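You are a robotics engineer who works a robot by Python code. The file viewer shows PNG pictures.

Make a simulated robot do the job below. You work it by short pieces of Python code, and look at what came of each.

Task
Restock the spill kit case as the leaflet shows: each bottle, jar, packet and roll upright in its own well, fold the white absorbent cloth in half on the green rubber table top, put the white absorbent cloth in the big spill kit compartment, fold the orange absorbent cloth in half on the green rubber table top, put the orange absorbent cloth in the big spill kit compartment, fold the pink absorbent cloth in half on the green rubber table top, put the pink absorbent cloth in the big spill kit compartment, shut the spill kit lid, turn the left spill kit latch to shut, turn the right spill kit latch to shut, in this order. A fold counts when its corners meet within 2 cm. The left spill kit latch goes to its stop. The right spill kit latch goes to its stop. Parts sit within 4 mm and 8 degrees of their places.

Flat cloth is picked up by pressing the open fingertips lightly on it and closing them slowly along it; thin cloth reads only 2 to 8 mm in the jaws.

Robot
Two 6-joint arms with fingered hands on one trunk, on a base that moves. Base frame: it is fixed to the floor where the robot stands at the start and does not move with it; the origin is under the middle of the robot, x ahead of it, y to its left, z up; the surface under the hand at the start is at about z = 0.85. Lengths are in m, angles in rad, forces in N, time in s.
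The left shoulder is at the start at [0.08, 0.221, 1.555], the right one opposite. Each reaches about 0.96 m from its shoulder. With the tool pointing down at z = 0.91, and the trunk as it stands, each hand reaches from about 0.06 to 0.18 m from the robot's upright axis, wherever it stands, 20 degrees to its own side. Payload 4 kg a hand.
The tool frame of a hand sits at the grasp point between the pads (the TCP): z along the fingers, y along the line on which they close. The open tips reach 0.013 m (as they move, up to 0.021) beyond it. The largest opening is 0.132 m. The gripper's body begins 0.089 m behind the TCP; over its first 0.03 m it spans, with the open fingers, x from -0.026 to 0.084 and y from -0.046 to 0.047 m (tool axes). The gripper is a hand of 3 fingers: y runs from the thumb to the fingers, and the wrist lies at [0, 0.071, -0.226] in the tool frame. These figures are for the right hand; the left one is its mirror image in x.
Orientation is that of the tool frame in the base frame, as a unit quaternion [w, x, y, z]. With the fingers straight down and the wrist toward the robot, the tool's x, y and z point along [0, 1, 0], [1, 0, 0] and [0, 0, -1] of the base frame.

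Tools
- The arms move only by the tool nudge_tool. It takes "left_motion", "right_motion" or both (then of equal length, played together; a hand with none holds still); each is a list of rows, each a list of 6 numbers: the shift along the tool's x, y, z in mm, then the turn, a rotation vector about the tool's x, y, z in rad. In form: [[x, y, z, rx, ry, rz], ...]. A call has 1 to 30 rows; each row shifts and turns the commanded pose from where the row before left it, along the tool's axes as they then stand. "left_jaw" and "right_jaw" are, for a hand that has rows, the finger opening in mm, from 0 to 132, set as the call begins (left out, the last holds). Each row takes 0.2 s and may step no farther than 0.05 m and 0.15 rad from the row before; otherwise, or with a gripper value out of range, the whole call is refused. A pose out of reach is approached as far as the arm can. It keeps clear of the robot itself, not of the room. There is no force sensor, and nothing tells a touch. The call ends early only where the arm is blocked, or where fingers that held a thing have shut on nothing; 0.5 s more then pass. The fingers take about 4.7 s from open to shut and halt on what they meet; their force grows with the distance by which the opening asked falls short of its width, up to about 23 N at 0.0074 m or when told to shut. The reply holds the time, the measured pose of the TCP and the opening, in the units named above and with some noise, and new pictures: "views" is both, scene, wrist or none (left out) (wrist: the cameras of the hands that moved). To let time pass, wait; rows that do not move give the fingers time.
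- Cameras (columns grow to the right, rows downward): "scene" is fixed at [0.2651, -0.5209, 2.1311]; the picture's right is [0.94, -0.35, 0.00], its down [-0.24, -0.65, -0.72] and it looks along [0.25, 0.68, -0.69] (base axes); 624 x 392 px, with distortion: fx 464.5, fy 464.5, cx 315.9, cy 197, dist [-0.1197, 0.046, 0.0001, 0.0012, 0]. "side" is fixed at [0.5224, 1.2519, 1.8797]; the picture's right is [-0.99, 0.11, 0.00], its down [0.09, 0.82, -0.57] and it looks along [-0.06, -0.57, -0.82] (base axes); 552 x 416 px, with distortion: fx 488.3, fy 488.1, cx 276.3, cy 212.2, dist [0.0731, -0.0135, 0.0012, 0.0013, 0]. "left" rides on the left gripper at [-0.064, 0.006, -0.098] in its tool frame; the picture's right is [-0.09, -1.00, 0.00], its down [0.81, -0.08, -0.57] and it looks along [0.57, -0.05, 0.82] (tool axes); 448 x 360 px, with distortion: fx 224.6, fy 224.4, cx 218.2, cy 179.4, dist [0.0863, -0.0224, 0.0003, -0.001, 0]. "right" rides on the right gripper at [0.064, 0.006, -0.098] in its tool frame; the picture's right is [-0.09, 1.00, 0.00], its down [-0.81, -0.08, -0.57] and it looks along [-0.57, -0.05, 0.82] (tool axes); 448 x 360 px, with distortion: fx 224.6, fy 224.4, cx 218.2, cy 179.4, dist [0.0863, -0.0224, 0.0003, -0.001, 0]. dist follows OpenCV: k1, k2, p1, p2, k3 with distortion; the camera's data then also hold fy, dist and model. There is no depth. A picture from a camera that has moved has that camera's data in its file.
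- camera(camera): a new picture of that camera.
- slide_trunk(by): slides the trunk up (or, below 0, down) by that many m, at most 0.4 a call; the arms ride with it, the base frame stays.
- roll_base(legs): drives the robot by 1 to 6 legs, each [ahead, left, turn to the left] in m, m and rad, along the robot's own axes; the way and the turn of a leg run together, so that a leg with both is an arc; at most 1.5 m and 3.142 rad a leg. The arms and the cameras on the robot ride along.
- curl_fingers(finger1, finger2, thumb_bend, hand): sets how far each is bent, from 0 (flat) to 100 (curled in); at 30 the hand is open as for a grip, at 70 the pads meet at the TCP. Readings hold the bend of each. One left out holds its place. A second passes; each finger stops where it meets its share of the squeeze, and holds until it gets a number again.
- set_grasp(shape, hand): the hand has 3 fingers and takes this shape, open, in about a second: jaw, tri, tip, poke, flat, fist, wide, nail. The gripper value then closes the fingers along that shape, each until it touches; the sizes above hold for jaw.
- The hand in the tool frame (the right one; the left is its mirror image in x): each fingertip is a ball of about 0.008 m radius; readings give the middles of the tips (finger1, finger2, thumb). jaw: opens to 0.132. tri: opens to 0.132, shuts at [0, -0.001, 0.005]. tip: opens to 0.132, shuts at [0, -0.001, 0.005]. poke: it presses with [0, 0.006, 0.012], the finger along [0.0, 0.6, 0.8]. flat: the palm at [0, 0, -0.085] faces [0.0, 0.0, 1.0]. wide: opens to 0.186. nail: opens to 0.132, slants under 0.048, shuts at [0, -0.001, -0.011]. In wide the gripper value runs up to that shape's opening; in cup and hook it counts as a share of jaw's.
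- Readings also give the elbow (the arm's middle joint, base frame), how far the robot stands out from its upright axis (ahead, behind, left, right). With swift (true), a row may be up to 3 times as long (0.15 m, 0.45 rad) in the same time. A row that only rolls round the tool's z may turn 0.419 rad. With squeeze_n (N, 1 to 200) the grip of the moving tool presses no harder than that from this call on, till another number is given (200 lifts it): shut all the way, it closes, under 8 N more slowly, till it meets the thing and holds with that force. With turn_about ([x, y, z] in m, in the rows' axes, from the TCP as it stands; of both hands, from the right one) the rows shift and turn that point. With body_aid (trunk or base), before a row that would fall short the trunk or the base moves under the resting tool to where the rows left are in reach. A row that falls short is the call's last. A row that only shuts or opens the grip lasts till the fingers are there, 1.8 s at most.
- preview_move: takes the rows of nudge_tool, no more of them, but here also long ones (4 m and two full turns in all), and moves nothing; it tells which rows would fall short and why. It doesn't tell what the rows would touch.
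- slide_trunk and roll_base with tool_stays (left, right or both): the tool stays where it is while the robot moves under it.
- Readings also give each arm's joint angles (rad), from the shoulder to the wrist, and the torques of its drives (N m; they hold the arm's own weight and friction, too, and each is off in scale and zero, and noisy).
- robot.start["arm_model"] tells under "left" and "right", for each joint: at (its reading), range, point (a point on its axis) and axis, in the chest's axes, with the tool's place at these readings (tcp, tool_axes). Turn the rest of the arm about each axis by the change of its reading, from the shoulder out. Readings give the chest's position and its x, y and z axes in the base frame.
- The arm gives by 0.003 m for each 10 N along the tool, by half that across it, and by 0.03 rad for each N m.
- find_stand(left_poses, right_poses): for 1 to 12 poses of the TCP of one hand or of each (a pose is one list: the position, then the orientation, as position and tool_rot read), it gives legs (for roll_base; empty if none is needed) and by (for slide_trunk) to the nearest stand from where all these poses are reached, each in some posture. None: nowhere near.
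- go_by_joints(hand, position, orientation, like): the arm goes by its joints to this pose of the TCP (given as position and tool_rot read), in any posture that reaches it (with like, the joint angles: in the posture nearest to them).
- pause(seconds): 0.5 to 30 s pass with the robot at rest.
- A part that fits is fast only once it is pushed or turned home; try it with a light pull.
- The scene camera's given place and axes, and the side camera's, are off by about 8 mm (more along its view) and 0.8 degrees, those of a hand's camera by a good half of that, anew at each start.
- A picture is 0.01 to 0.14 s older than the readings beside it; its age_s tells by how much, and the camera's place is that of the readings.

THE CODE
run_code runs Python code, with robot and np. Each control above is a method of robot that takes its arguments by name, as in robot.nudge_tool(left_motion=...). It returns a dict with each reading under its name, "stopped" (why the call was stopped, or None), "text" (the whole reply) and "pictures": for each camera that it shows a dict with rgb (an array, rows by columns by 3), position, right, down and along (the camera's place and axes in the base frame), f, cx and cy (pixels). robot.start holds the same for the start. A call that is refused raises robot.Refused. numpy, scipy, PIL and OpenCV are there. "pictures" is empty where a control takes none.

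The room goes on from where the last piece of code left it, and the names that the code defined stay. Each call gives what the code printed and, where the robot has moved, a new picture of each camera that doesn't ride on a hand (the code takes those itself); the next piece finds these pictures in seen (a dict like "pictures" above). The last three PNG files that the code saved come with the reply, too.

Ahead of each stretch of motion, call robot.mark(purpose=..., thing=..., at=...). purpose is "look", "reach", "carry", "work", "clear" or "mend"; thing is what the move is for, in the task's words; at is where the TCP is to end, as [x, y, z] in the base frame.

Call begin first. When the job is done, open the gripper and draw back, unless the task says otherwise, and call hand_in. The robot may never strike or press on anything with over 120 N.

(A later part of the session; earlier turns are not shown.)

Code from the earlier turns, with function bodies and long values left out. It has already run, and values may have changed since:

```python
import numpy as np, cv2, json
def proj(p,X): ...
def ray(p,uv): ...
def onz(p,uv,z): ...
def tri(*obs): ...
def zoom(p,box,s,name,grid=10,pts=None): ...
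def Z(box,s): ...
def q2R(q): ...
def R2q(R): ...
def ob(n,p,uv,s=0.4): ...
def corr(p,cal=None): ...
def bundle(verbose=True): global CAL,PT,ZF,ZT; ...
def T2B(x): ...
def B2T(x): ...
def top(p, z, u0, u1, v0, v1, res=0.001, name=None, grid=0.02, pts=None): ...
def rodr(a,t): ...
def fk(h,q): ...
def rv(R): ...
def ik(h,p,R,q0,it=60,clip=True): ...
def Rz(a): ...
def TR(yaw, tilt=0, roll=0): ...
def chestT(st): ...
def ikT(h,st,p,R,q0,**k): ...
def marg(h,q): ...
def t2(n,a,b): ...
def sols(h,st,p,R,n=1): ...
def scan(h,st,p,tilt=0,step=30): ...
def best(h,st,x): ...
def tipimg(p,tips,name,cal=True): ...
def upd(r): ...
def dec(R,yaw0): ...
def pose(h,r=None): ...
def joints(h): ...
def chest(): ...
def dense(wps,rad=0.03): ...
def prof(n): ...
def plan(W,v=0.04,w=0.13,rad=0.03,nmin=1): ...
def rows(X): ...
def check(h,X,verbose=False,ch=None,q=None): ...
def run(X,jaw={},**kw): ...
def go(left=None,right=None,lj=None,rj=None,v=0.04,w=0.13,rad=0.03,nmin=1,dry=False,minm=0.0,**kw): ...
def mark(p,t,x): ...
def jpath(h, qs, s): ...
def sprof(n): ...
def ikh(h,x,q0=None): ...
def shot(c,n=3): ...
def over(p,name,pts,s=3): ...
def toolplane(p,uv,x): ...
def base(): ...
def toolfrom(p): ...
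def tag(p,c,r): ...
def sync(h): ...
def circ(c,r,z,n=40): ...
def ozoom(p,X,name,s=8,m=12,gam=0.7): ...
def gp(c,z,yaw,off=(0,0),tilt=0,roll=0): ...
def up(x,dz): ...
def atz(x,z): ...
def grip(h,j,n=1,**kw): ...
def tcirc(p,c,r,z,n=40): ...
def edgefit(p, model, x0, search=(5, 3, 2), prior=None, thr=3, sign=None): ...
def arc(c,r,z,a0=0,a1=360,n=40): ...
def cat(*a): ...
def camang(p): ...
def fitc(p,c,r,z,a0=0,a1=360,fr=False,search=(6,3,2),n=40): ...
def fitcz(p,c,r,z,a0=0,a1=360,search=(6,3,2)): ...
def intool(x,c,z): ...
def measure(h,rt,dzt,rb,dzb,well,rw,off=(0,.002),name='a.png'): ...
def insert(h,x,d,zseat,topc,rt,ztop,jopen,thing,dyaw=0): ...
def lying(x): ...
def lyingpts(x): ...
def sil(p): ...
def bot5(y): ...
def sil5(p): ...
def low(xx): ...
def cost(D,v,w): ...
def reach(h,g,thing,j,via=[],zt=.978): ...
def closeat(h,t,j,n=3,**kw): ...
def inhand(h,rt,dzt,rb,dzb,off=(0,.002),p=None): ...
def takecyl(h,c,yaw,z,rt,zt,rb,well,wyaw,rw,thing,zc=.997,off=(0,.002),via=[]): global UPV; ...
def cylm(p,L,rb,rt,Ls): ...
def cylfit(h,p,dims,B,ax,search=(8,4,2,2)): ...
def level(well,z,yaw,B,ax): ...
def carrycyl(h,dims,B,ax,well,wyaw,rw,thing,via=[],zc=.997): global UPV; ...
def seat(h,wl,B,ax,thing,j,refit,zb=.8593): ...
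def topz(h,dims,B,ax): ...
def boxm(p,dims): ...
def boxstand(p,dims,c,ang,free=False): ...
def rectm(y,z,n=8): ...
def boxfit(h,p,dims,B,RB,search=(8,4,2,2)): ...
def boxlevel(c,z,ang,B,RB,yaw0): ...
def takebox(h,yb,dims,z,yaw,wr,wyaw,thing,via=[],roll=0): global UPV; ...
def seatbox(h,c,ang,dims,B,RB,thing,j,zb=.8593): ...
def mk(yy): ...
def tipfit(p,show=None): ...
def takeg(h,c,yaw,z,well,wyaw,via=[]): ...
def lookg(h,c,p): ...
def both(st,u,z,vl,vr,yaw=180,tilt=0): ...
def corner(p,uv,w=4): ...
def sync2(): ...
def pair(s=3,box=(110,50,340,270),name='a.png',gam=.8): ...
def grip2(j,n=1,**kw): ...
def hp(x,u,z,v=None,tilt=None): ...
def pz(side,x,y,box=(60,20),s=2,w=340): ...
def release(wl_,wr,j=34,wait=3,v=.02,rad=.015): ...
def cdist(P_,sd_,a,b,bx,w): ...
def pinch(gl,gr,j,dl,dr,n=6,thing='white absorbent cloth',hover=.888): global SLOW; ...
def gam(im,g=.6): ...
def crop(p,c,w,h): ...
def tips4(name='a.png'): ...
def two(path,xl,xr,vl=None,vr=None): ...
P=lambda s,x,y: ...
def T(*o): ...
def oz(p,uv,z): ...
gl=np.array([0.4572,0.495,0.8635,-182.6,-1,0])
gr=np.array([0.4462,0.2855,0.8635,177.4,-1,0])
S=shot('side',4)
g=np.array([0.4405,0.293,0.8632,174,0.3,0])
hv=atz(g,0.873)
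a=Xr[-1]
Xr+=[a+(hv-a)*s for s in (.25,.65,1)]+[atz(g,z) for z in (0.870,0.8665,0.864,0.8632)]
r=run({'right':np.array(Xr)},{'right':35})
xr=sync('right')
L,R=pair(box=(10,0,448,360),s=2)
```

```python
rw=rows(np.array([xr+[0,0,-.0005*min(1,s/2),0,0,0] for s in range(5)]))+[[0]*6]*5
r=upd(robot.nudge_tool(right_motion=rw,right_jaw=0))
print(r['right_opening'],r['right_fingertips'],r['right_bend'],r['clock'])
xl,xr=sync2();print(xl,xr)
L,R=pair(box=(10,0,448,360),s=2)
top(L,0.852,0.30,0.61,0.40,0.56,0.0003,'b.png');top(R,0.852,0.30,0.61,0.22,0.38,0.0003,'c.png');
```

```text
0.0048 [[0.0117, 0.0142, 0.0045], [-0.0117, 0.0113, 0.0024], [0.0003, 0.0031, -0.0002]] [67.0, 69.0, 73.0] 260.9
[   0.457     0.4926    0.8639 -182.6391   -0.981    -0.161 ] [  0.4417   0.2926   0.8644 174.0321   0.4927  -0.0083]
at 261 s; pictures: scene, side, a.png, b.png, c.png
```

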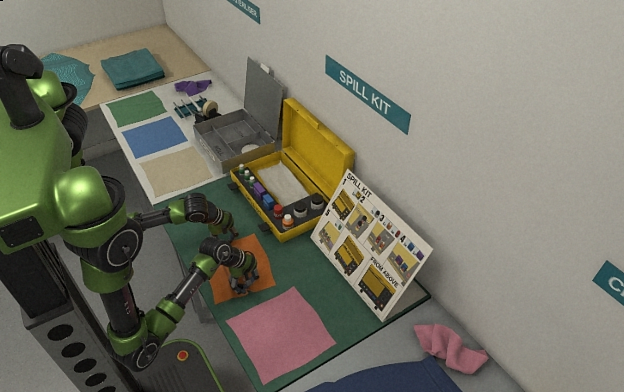

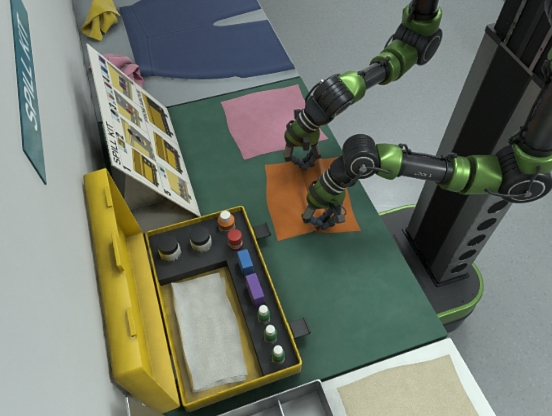

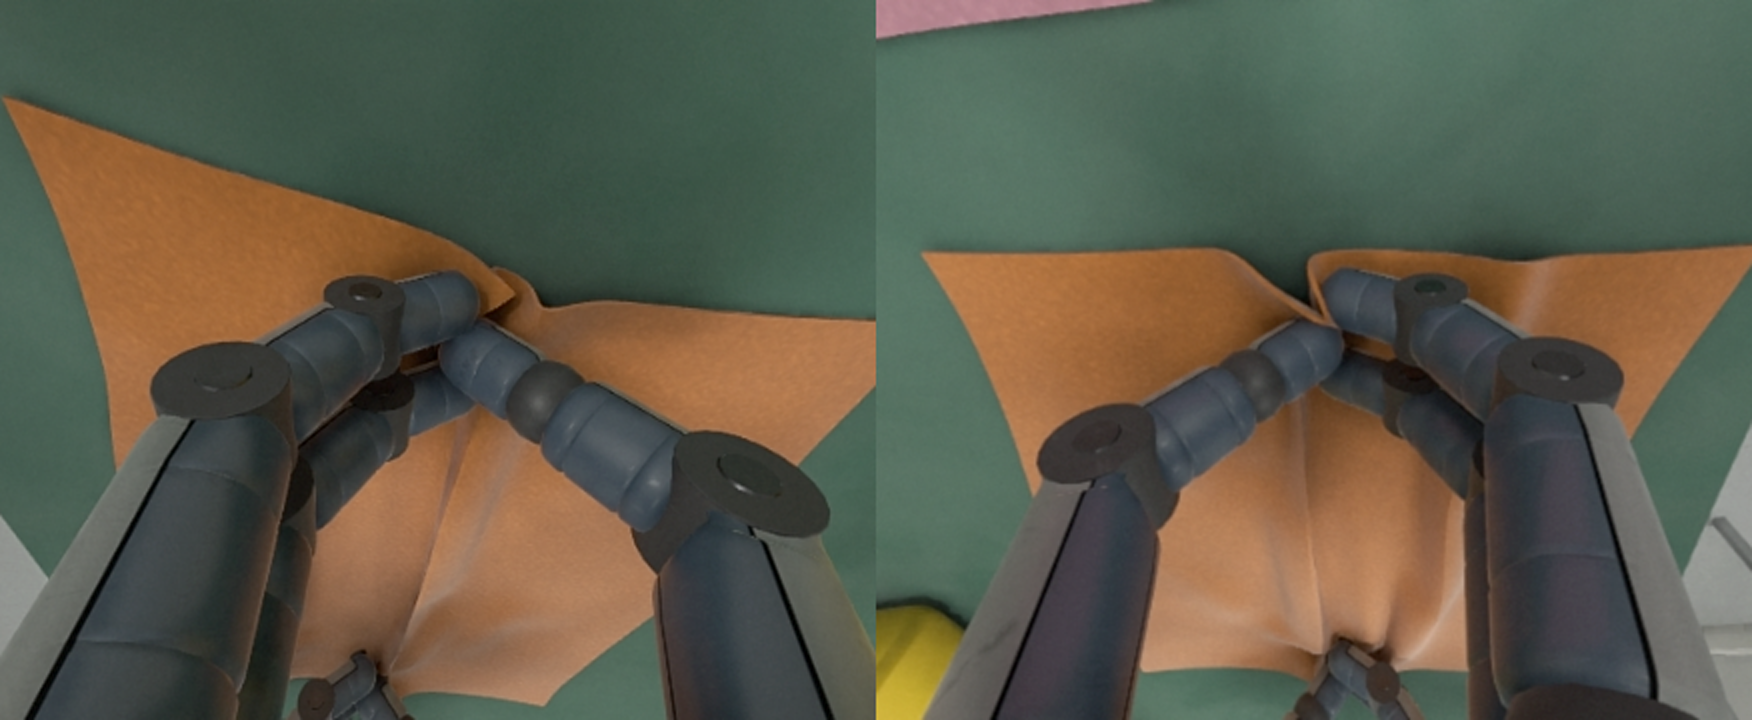

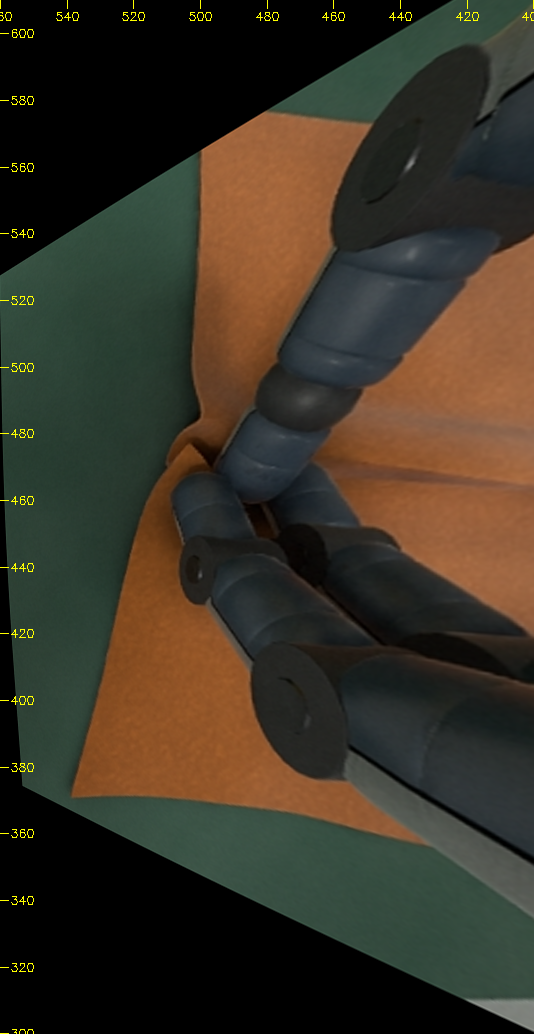

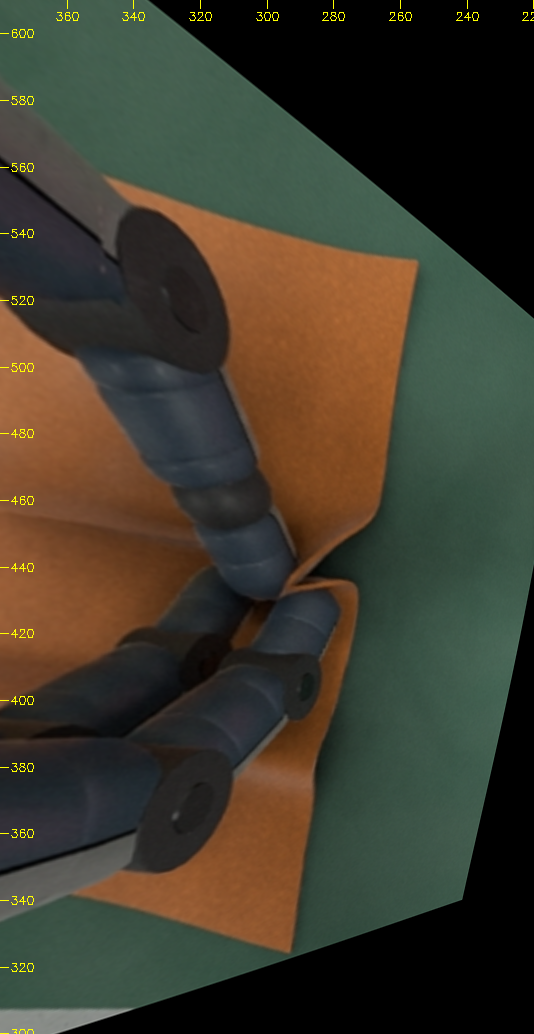

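```python
SLOW=[0.885,0.868,0.008]
tl=np.array([0.388,0.490,0.998,-180,0,0]);tr=np.array([0.403,0.290,0.998,180,0,0])
wl=[xl+[-.004,0,.03,0,0,0],hp(tl,0.41,0.965),tl];wr=[xr+[0,0,.03,0,0,0],hp(tr,0.415,0.965)+[0,0,0,-1,0,0],tr]
mark('work','orange absorbent cloth',tl)
r=go(left=wl,right=wr,v=.022,rad=.02)
xl,xr=sync2();print(xl,xr,r['left_fingertips'],r['right_fingertips'])
L,R=pair(box=(10,0,448,360),s=2)
S=shot('side',6);S2=shot('scene',6)
zoom(S,(270,110,390,250),7,'b.png');zoom(S2,(180,200,290,310),9,'c.png')
```

```text
left n 10 at [   0.3881    0.4896    0.9978 -179.777    -0.1971    0.3039] err mm [ 0.1 -0.4 -0.2] open 0.0026 t 263.5
right n 10 at [  0.4041   0.2904   0.9952 179.4891  -0.2843   0.3771] err mm [ 1.1  0.4 -2.8] open 0.0032 t 263.5
[   0.3881    0.4901    0.9976 -179.8093   -0.2021    0.2151] [  0.4023   0.2906   0.9959 179.5758  -0.3628   0.1938] [[-0.0115, -0.001, 0.0032], [0.0122, -0.0062, 0.002], [-0.0004, -0.0107, 0.0003]] [[0.0117, 0.0142, 0.0045], [-0.0116, 0.0081, 0.0025], [-0.0001, 0.0039, -0.0007]]
at 271 s; pictures: scene, side, a.png, b.png, c.png
```

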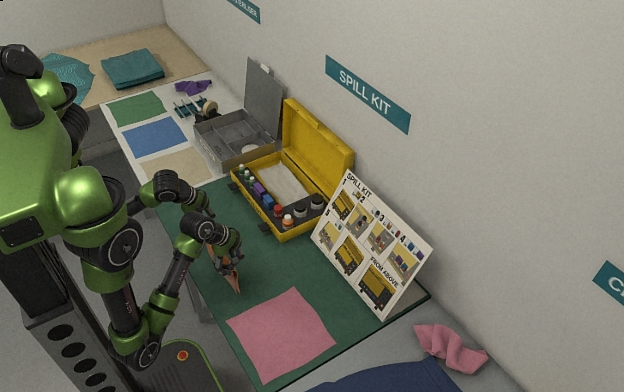

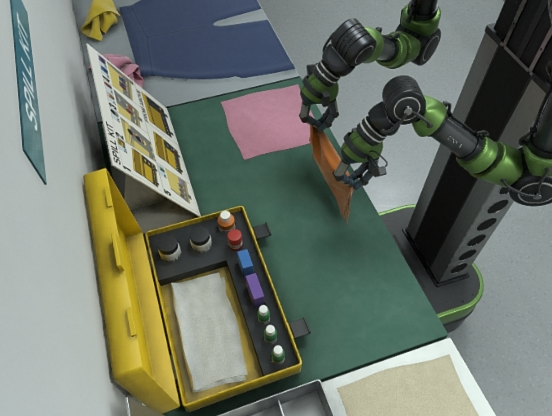

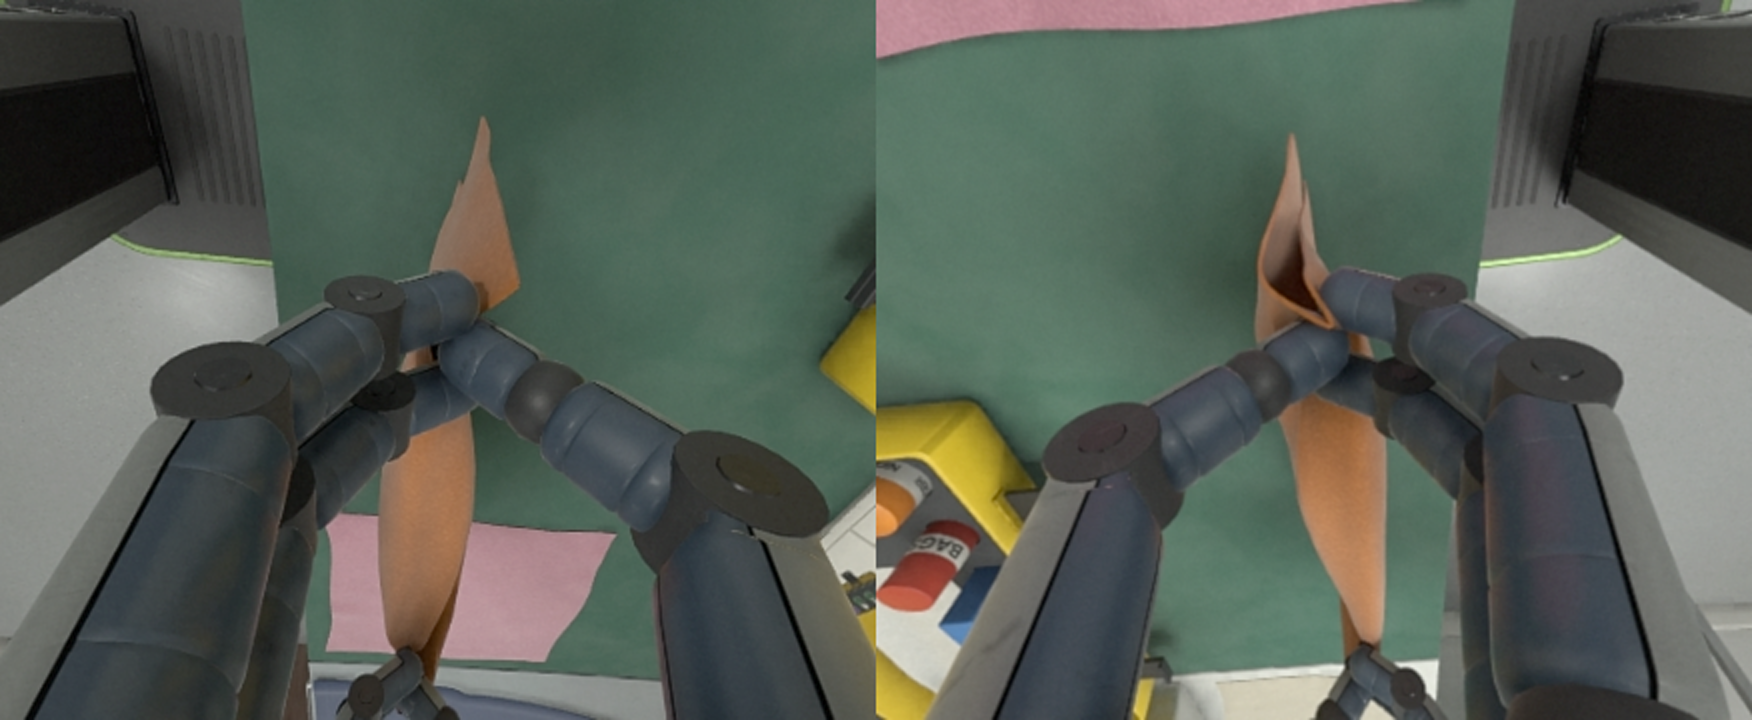

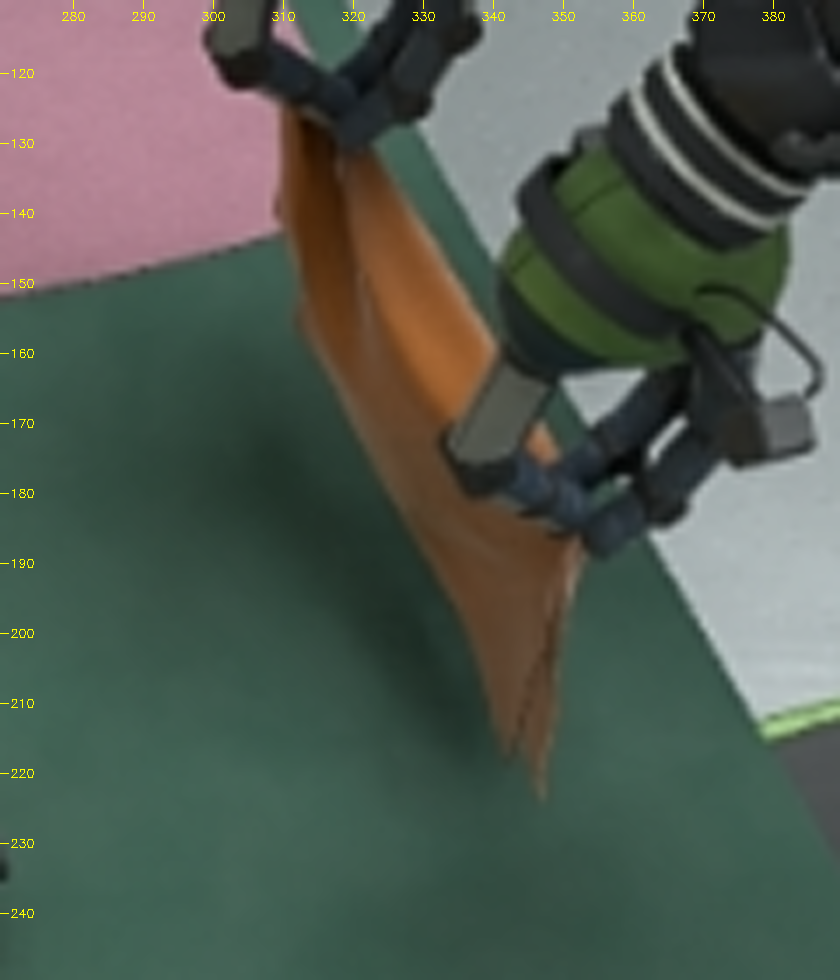

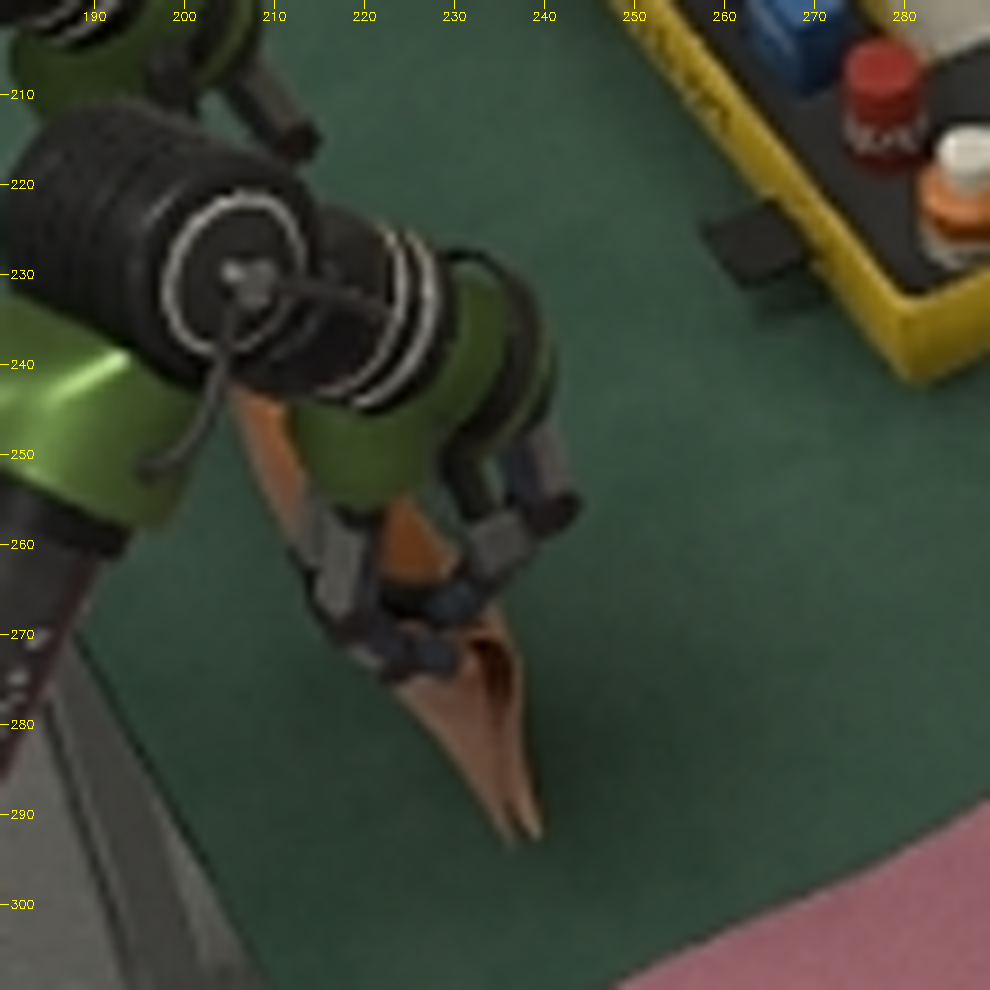

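```python
zs=Z((270,110),7);zc=Z((180,200),9)
print('R far',T((R,P('R',1292,134)),(S2,zc(539,841))))
print('R near',T((R,P('R',1304,181)),(S2,zc(511,851))))
print('L outer',T((L,P('L',484,117)),(S,zs(543,802))))
print('L inner',T((L,P('L',460,181)),(S,zs(508,758))))
zoom(L,(210,50,280,165),9,'a.png')
o=corr(S)['position'];
for z in (0.86,0.87,0.88,0.89,0.90):
    X_=onz(corr(S),np.array(zs(508,758)),z);print(z,np.round(B2T(X_),4),proj(corr(L),X_[None])[0])
```

```text
R far (array([0.4019, 0.2533, 0.9068]), [0.0, 0.0])
R near (array([0.4   , 0.2794, 0.8697]), [0.8, 0.8])
L outer (array([0.4065, 0.5275, 0.8801]), [1.0, 1.0])
L inner (array([0.4034, 0.4975, 0.8632]), [0.5, 0.5])
0.86 [0.4025 0.4951 0.86  ] [238.1788  92.1801]
0.87 [0.4062 0.5011 0.87  ] [243.9092  88.6246]
0.88 [0.4099 0.5071 0.88  ] [250.3255  84.6333]
0.89 [0.4137 0.5131 0.89  ] [257.5616  80.1196]
0.9 [0.4174 0.5191 0.9   ] [265.7892  74.9727]
at 271 s; pictures: a.png
```

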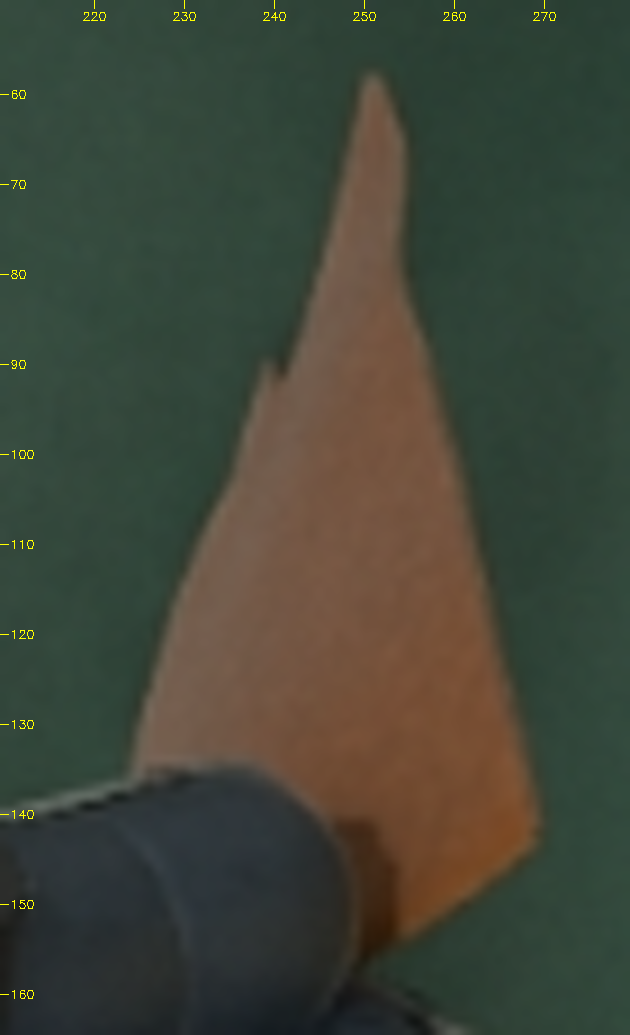

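```python
SLOW=None
xl,xr=sync2()
def spl(pts,x,n):
    # pts: (u,v,z[,tilt]) at equal parameter steps -> smooth pose list
    from scipy.interpolate import PchipInterpolator as PI
    Q=np.array([[x[0],x[1],x[2],x[4]]]+[list(p)+([x[4]] if len(p)==3 else []) for p in pts])
    return Q
def timed(tl,keysL,keysR,xl,xr,n,yaw=(-180,180)):
    from scipy.interpolate import PchipInterpolator as PI
    s=np.r_[0,np.cumsum(prof(n))];s/=s[-1];X={}
    for h,k,x,y in(('left',keysL,xl,yaw[0]),('right',keysR,xr,yaw[1])):
        Q=PI(np.r_[0,tl],spl(k,x,n))(s)
        X[h]=np.c_[Q[:,:3],x[3]+(y-x[3])*s,Q[:,3],x[5]*(1-s)]
    return X
X=timed([.12,.38,.89,1],
 [(0.395,0.491,0.983,0),(0.425,0.489,0.945,0),(0.505,0.477,0.887,0),(0.517,0.476,0.873,0)],
 [(0.392,0.291,0.980,0),(0.414,0.289,0.942,0),(0.491,0.277,0.887,0),(0.503,0.276,0.873,0)],xl,xr,13)
for h in X:print(check(h,X[h]))
mark('work','orange absorbent cloth',X['left'][-1])
r=run(X)
xl,xr=sync2();print(xl,xr)
L,R=pair(box=(10,0,448,360),s=2)
S=shot('side',4);S2=shot('scene',4)
top(S,0.853,0.32,0.61,0.22,0.56,0.0004,'b.png');top(S2,0.853,0.32,0.61,0.22,0.56,0.0004,'c.png');
```

```text
((0.142, 1, 2), 0.0, 0.06, array([-0.3764, -0.0432,  1.84  , -0.2566, -1.1467, -2.7424]))
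((0.169, 1, 2), 0.0, 0.05, array([-0.3232, -0.1035,  1.9033, -0.2314, -1.1407, -2.7895]))
left n 13 at [   0.5176    0.4756    0.874  -179.9374    0.322     0.0357] err mm [ 0.6 -0.4  1. ] open 0.0026 t 274.5
right n 13 at [  0.5049   0.2752   0.8731 179.9914   0.3045   0.1967] err mm [ 1.9 -0.8  0.1] open 0.0032 t 274.5
[   0.5177    0.4762    0.8739 -179.8636    0.2653    0.0236] [  0.5037   0.2759   0.8733 180.084    0.2499   0.0344]
at 275 s; pictures: scene, side, a.png, b.png, c.png
```

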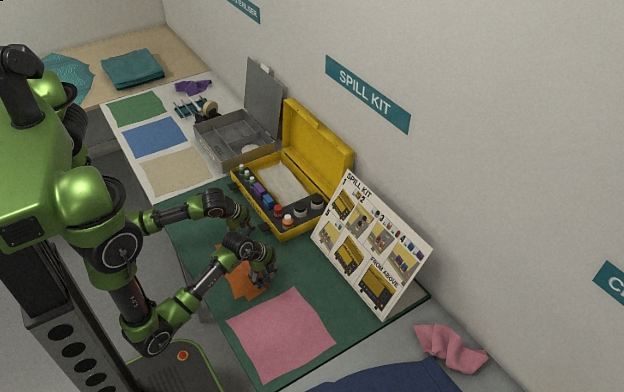

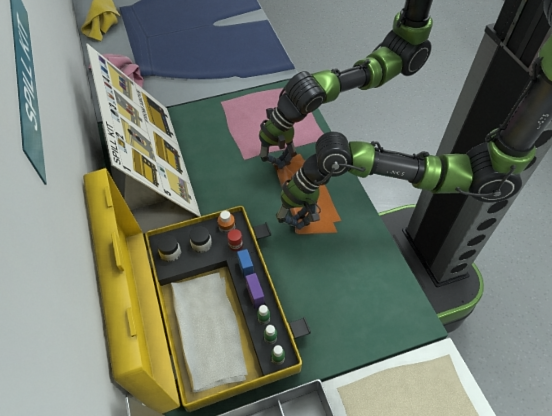

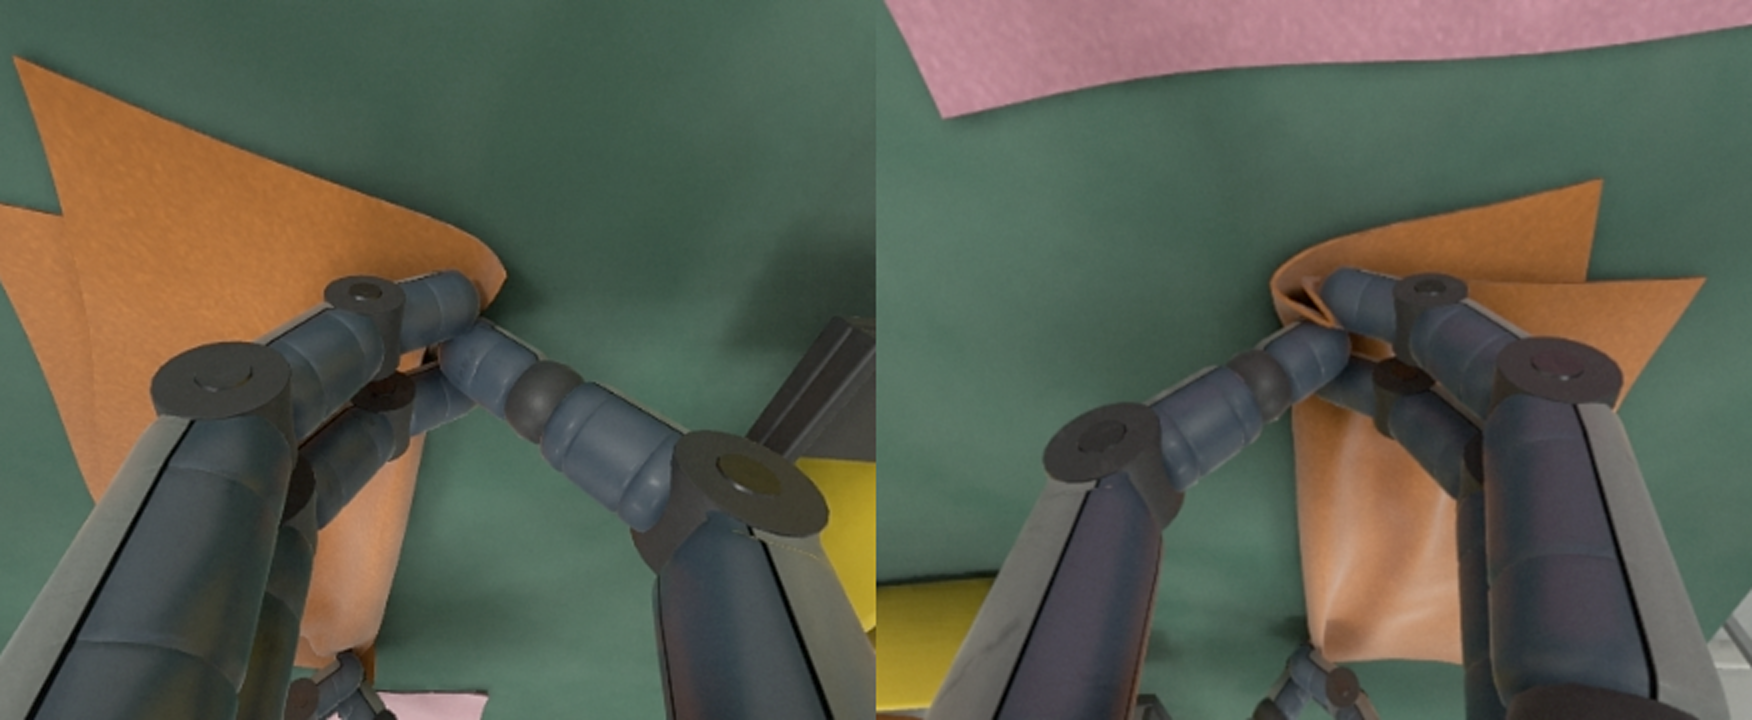

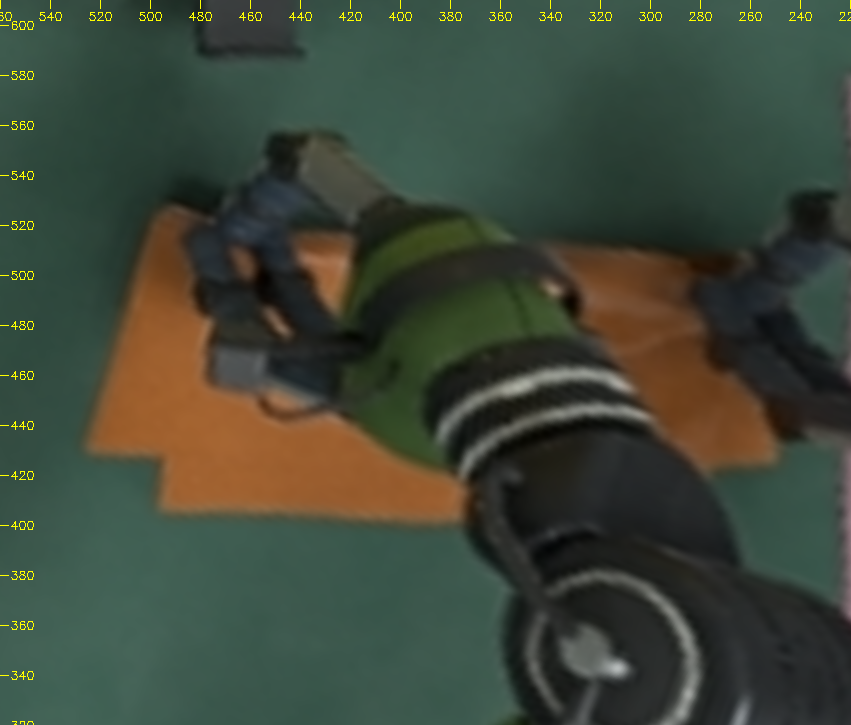

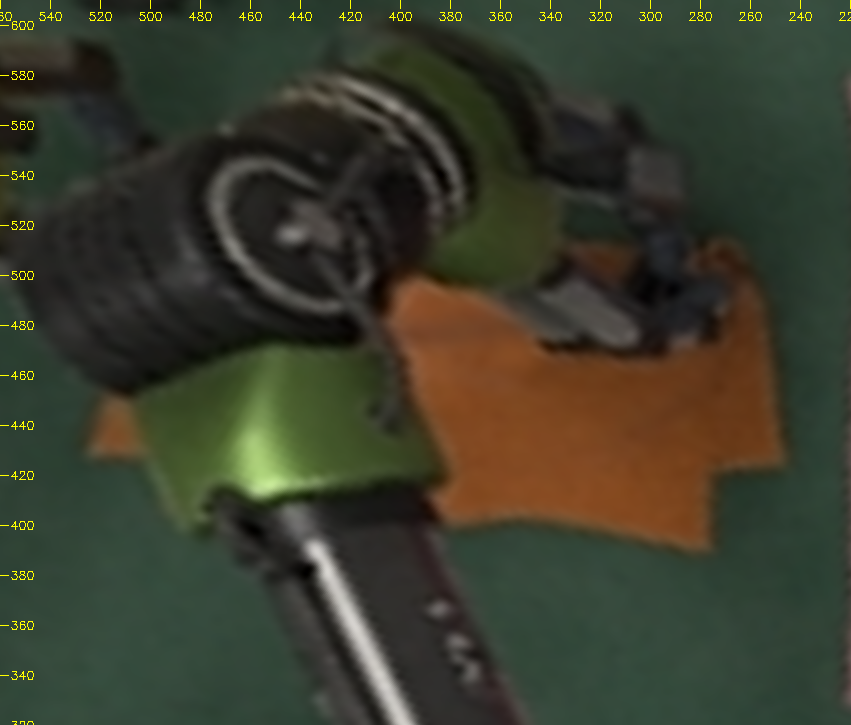

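```python
hl=np.array([0.474,0.478,0.897,-186,10,0]);hr=np.array([0.469,0.298,0.897,171,10,0])
mark('clear','orange absorbent cloth',hl)
SLOW=None
r=release([xl+[.002,0,.028,0,0,0],hl],[xr+[.004,0,.030,0,0,0],hr],j=22,wait=3,v=.016,rad=.012)
xl,xr=sync2();print(xl,xr)
L,R=pair(box=(10,0,448,360),s=2)
top(L,0.854,0.36,0.58,0.38,0.56,0.0003,'b.png');top(R,0.854,0.36,0.58,0.22,0.40,0.0003,'c.png');
```

```text
left n 10 at [   0.4736    0.4774    0.8968 -186.5227    9.7651   -0.2948] err mm [-0.4 -0.6 -0.2] open 0.023 t 278.4
right n 10 at [  0.4709   0.2984   0.8963 171.1497   9.9824   0.0834] err mm [ 1.9  0.4 -0.7] open 0.023 t 278.4
[   0.4738    0.478     0.8967 -186.4648    9.6829   -0.3768] [  0.4697   0.2988   0.8963 171.149    9.9715  -0.0939]
at 278 s; pictures: scene, side, a.png, b.png, c.png
```

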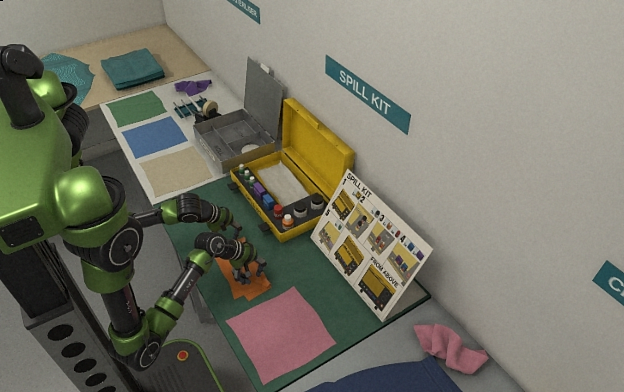

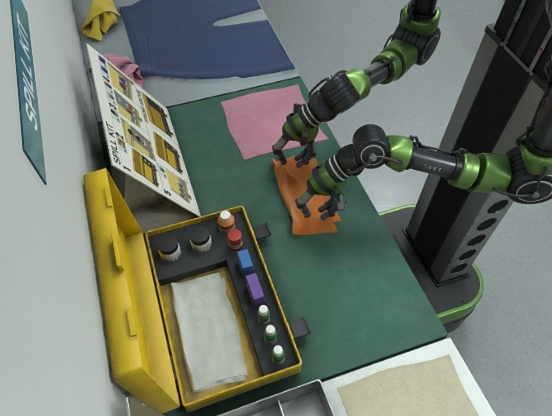

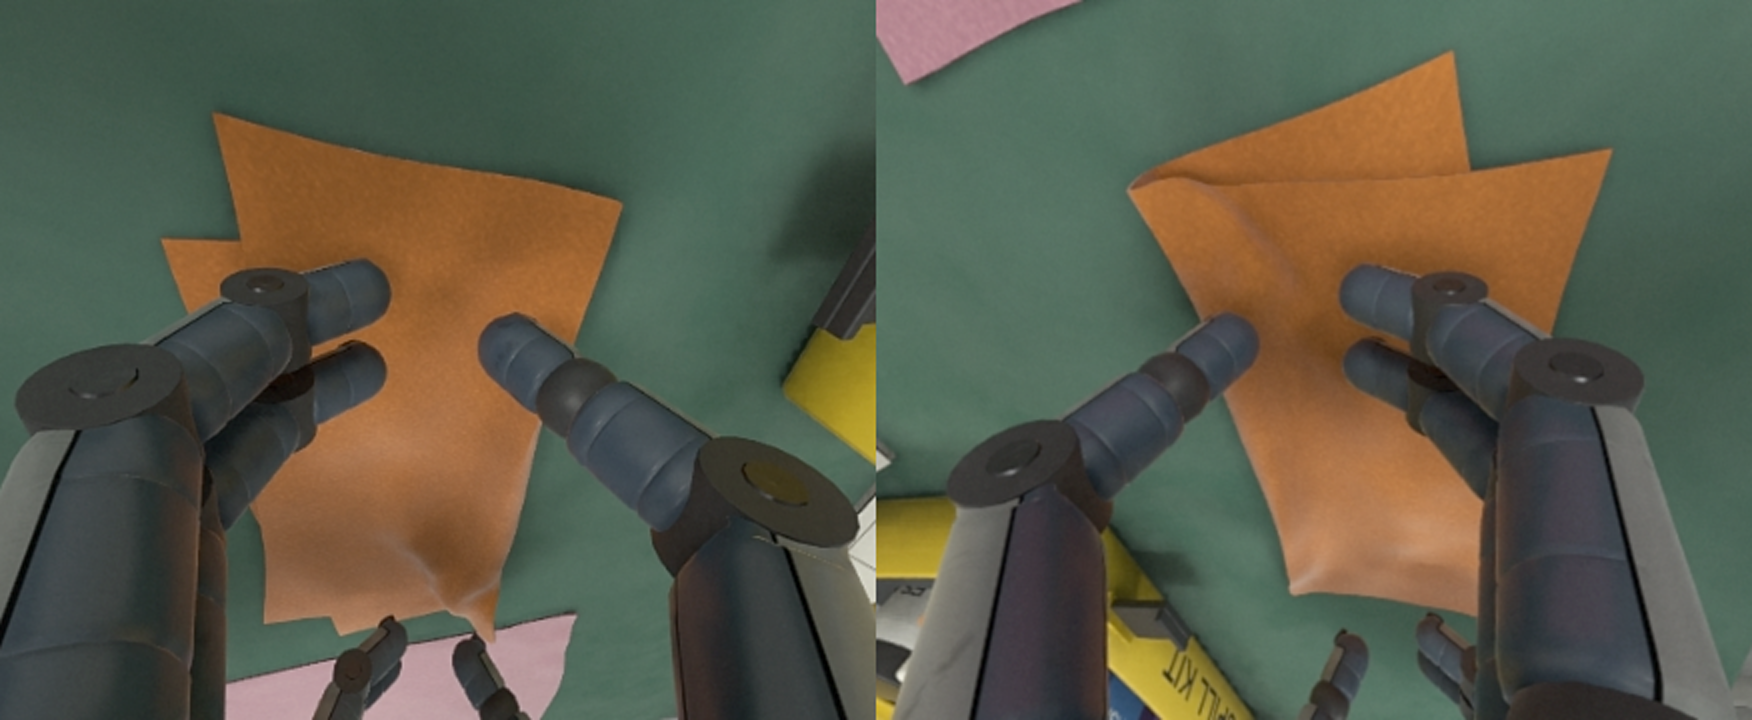

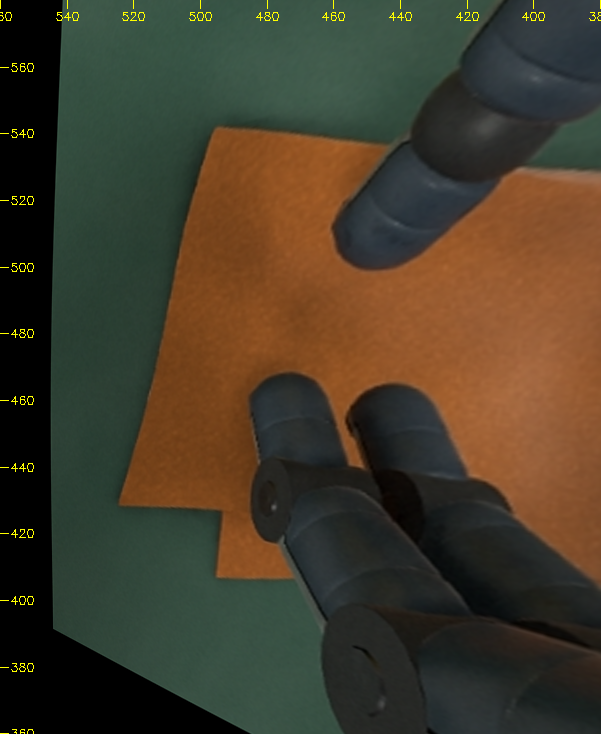

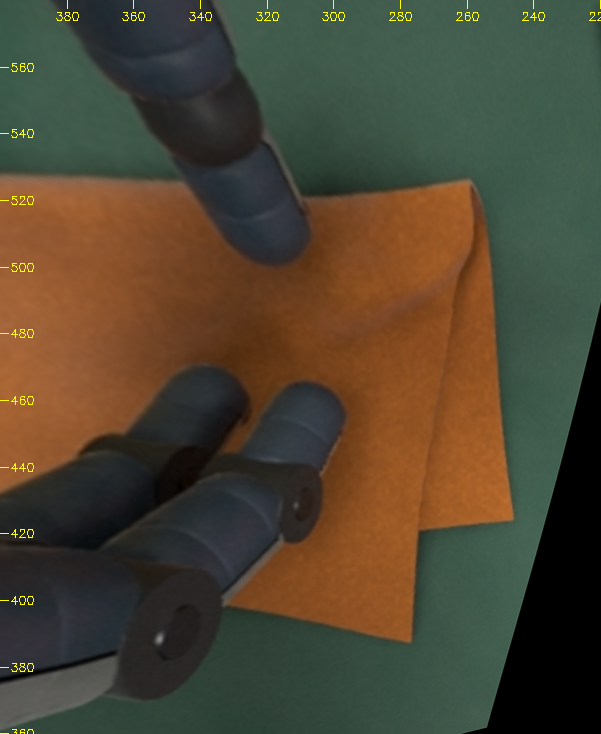

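```python
def turn_top(xl,xr,c,th,zt,n=8,extra=(np.zeros(2),np.zeros(2))):
    X={}
    s=np.r_[0,np.cumsum(prof(n))];s/=s[-1]
    for h,x,e in(('left',xl,extra[0]),('right',xr,extra[1])):
        rows_=[x]+[atz(x,z) for z in (x[2]-.007,zt+.009,zt+.003,zt+.0005,zt)]
        for a in s[1:]:
            t=np.radians(th*a);Rm=np.array([[np.cos(t),-np.sin(t)],[np.sin(t),np.cos(t)]])
            y=atz(x,zt);y[:2]=c+Rm@(x[:2]-c)+e*a;y[3]+=th*a;rows_.append(y)
        X[h]=np.array(rows_)
    return X
X=turn_top(xl,xr,np.array([0.536,0.440]),14.0,0.8678)
for h in X:print(check(h,X[h]),X[h][-1]-X[h][0])
mark('work','orange absorbent cloth',X['right'][-1])
r=run(X)
xl,xr=sync2();print(xl,xr,r['left_fingertips'],r['right_fingertips'])
L,R=pair(box=(10,0,448,360),s=2)
top(L,0.854,0.36,0.58,0.38,0.56,0.0003,'b.png');top(R,0.854,0.36,0.58,0.22,0.40,0.0003,'c.png');
```

```text
((0.24, 1, 5), 0.0001, 0.07, array([-0.5751, -0.2176,  1.95  , -0.5934, -1.0845, -2.3367])) [-0.0073 -0.0162 -0.0289 14.      0.      0.    ]
((0.211, 13, 5), 0.0001, 0.08, array([-0.3619, -0.1949,  1.929 , -0.2704, -0.9008, -2.7905])) [ 0.0361 -0.0118 -0.0285 14.      0.      0.    ]
left n 13 at [   0.4662    0.4621    0.8687 -172.4175    9.8331   -0.1459] err mm [-0.2  0.3  0.9] open 0.0234 t 281.5
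right n 13 at [  0.5063   0.2866   0.8685 185.1951  10.0288  -0.0724] err mm [ 0.5 -0.4  0.7] open 0.0234 t 281.5
[   0.4665    0.4626    0.8687 -172.4429    9.8245   -0.1723] [  0.5051   0.287    0.8686 185.2404   9.9617  -0.308 ] [[-0.012, 0.019, 0.0053], [0.0123, 0.0193, 0.0052], [0.0009, -0.0197, 0.0037]] [[0.0116, 0.0192, 0.0048], [-0.0121, 0.019, 0.0048], [-0.0003, -0.0203, 0.0038]]
at 282 s; pictures: scene, side, a.png, b.png, c.png
```

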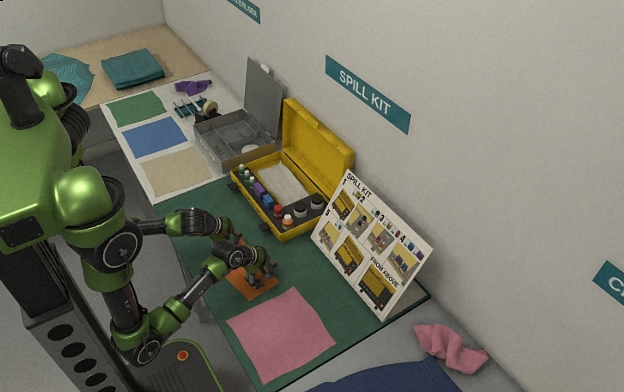

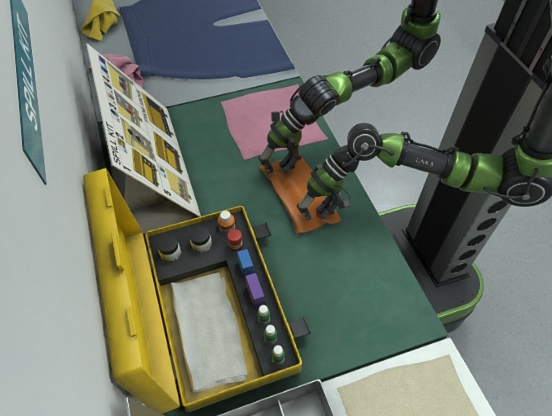

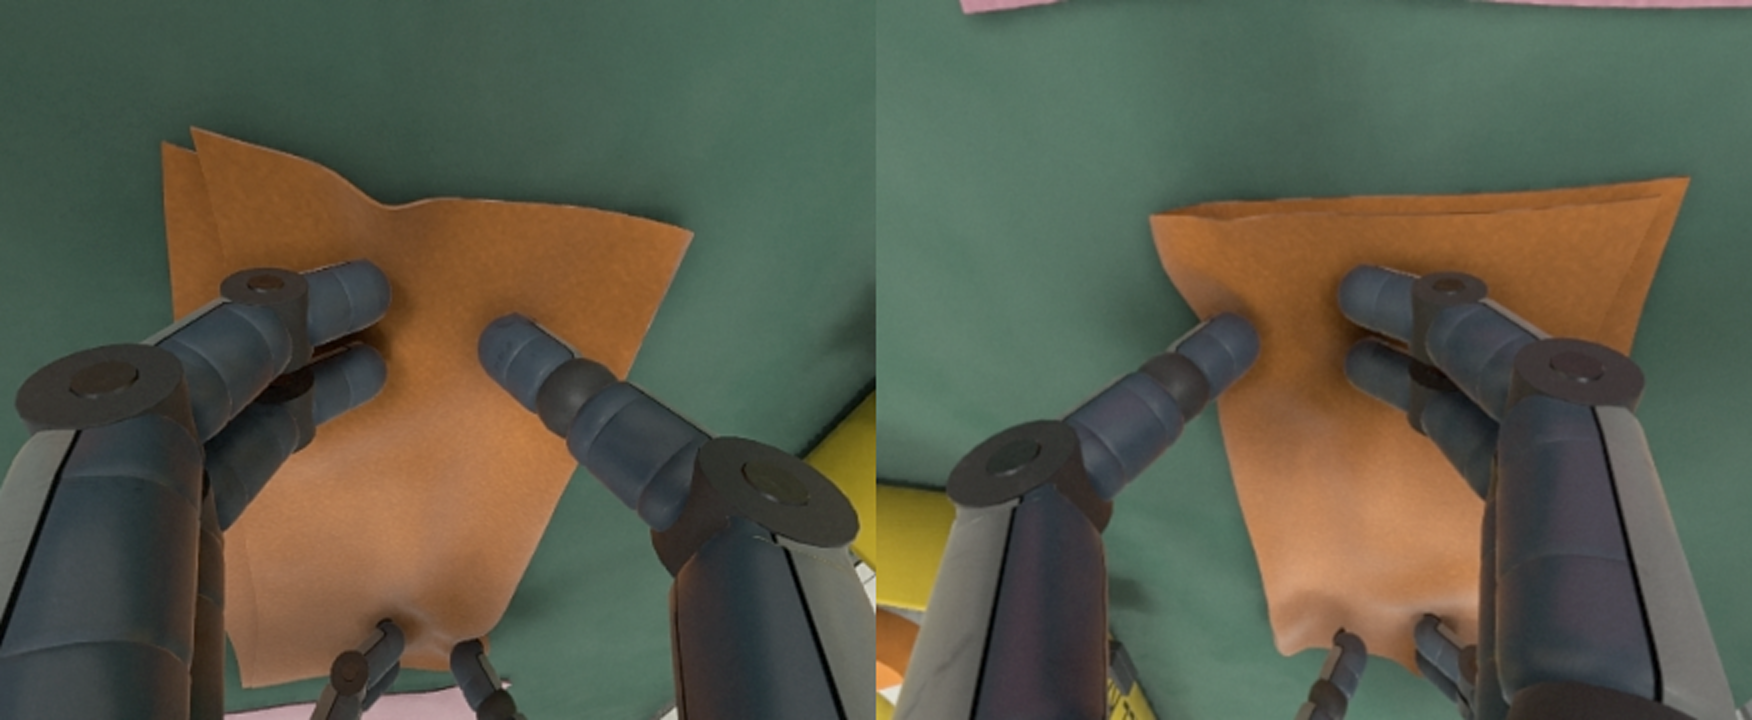

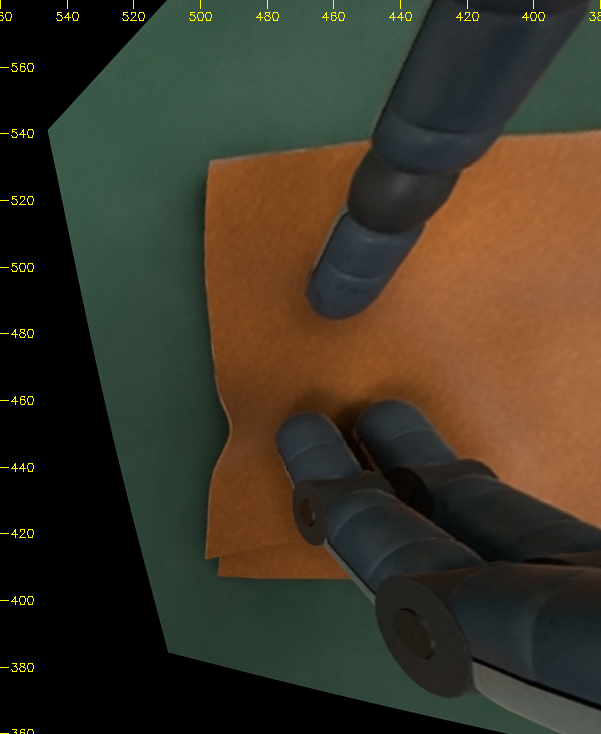

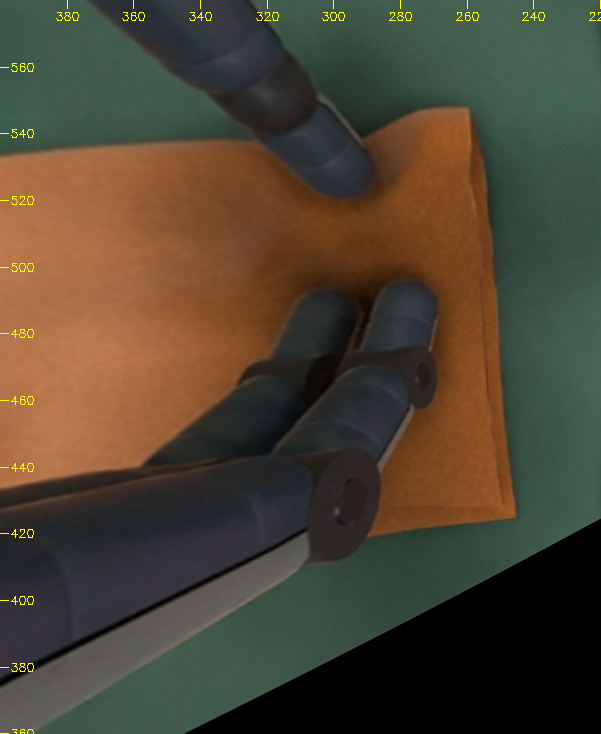

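```python
hl=np.array([0.529,0.476,0.905,-178,0.5,0]);hr=np.array([0.537,0.281,0.905,182,0.5,0])
mark('clear','orange absorbent cloth',hl)
SLOW=None
r=go(left=[atz(xl,0.905),hl],right=[atz(xr,0.905),hr],lj=36,rj=36,v=.02,rad=.015)
xl,xr=sync2();print(xl,xr)
L,R=pair(box=(10,0,448,360),s=2)
top(L,0.854,0.36,0.58,0.38,0.56,0.0003,'b.png');top(R,0.854,0.36,0.58,0.22,0.40,0.0003,'c.png');
```

```text
left n 7 at [   0.5285    0.4753    0.9046 -177.8969    0.4613    0.2229] err mm [-0.5 -0.7 -0.4] open 0.0362 t 283.5
right n 7 at [  0.5384   0.2805   0.904  181.9429   0.5318   0.3129] err mm [ 1.4 -0.5 -1. ] open 0.0365 t 283.5
[   0.5285    0.4758    0.9044 -177.8931    0.4654    0.0792] [  0.5369   0.2811   0.9042 182.0462   0.52     0.1151]
at 283 s; pictures: scene, side, a.png, b.png, c.png
```

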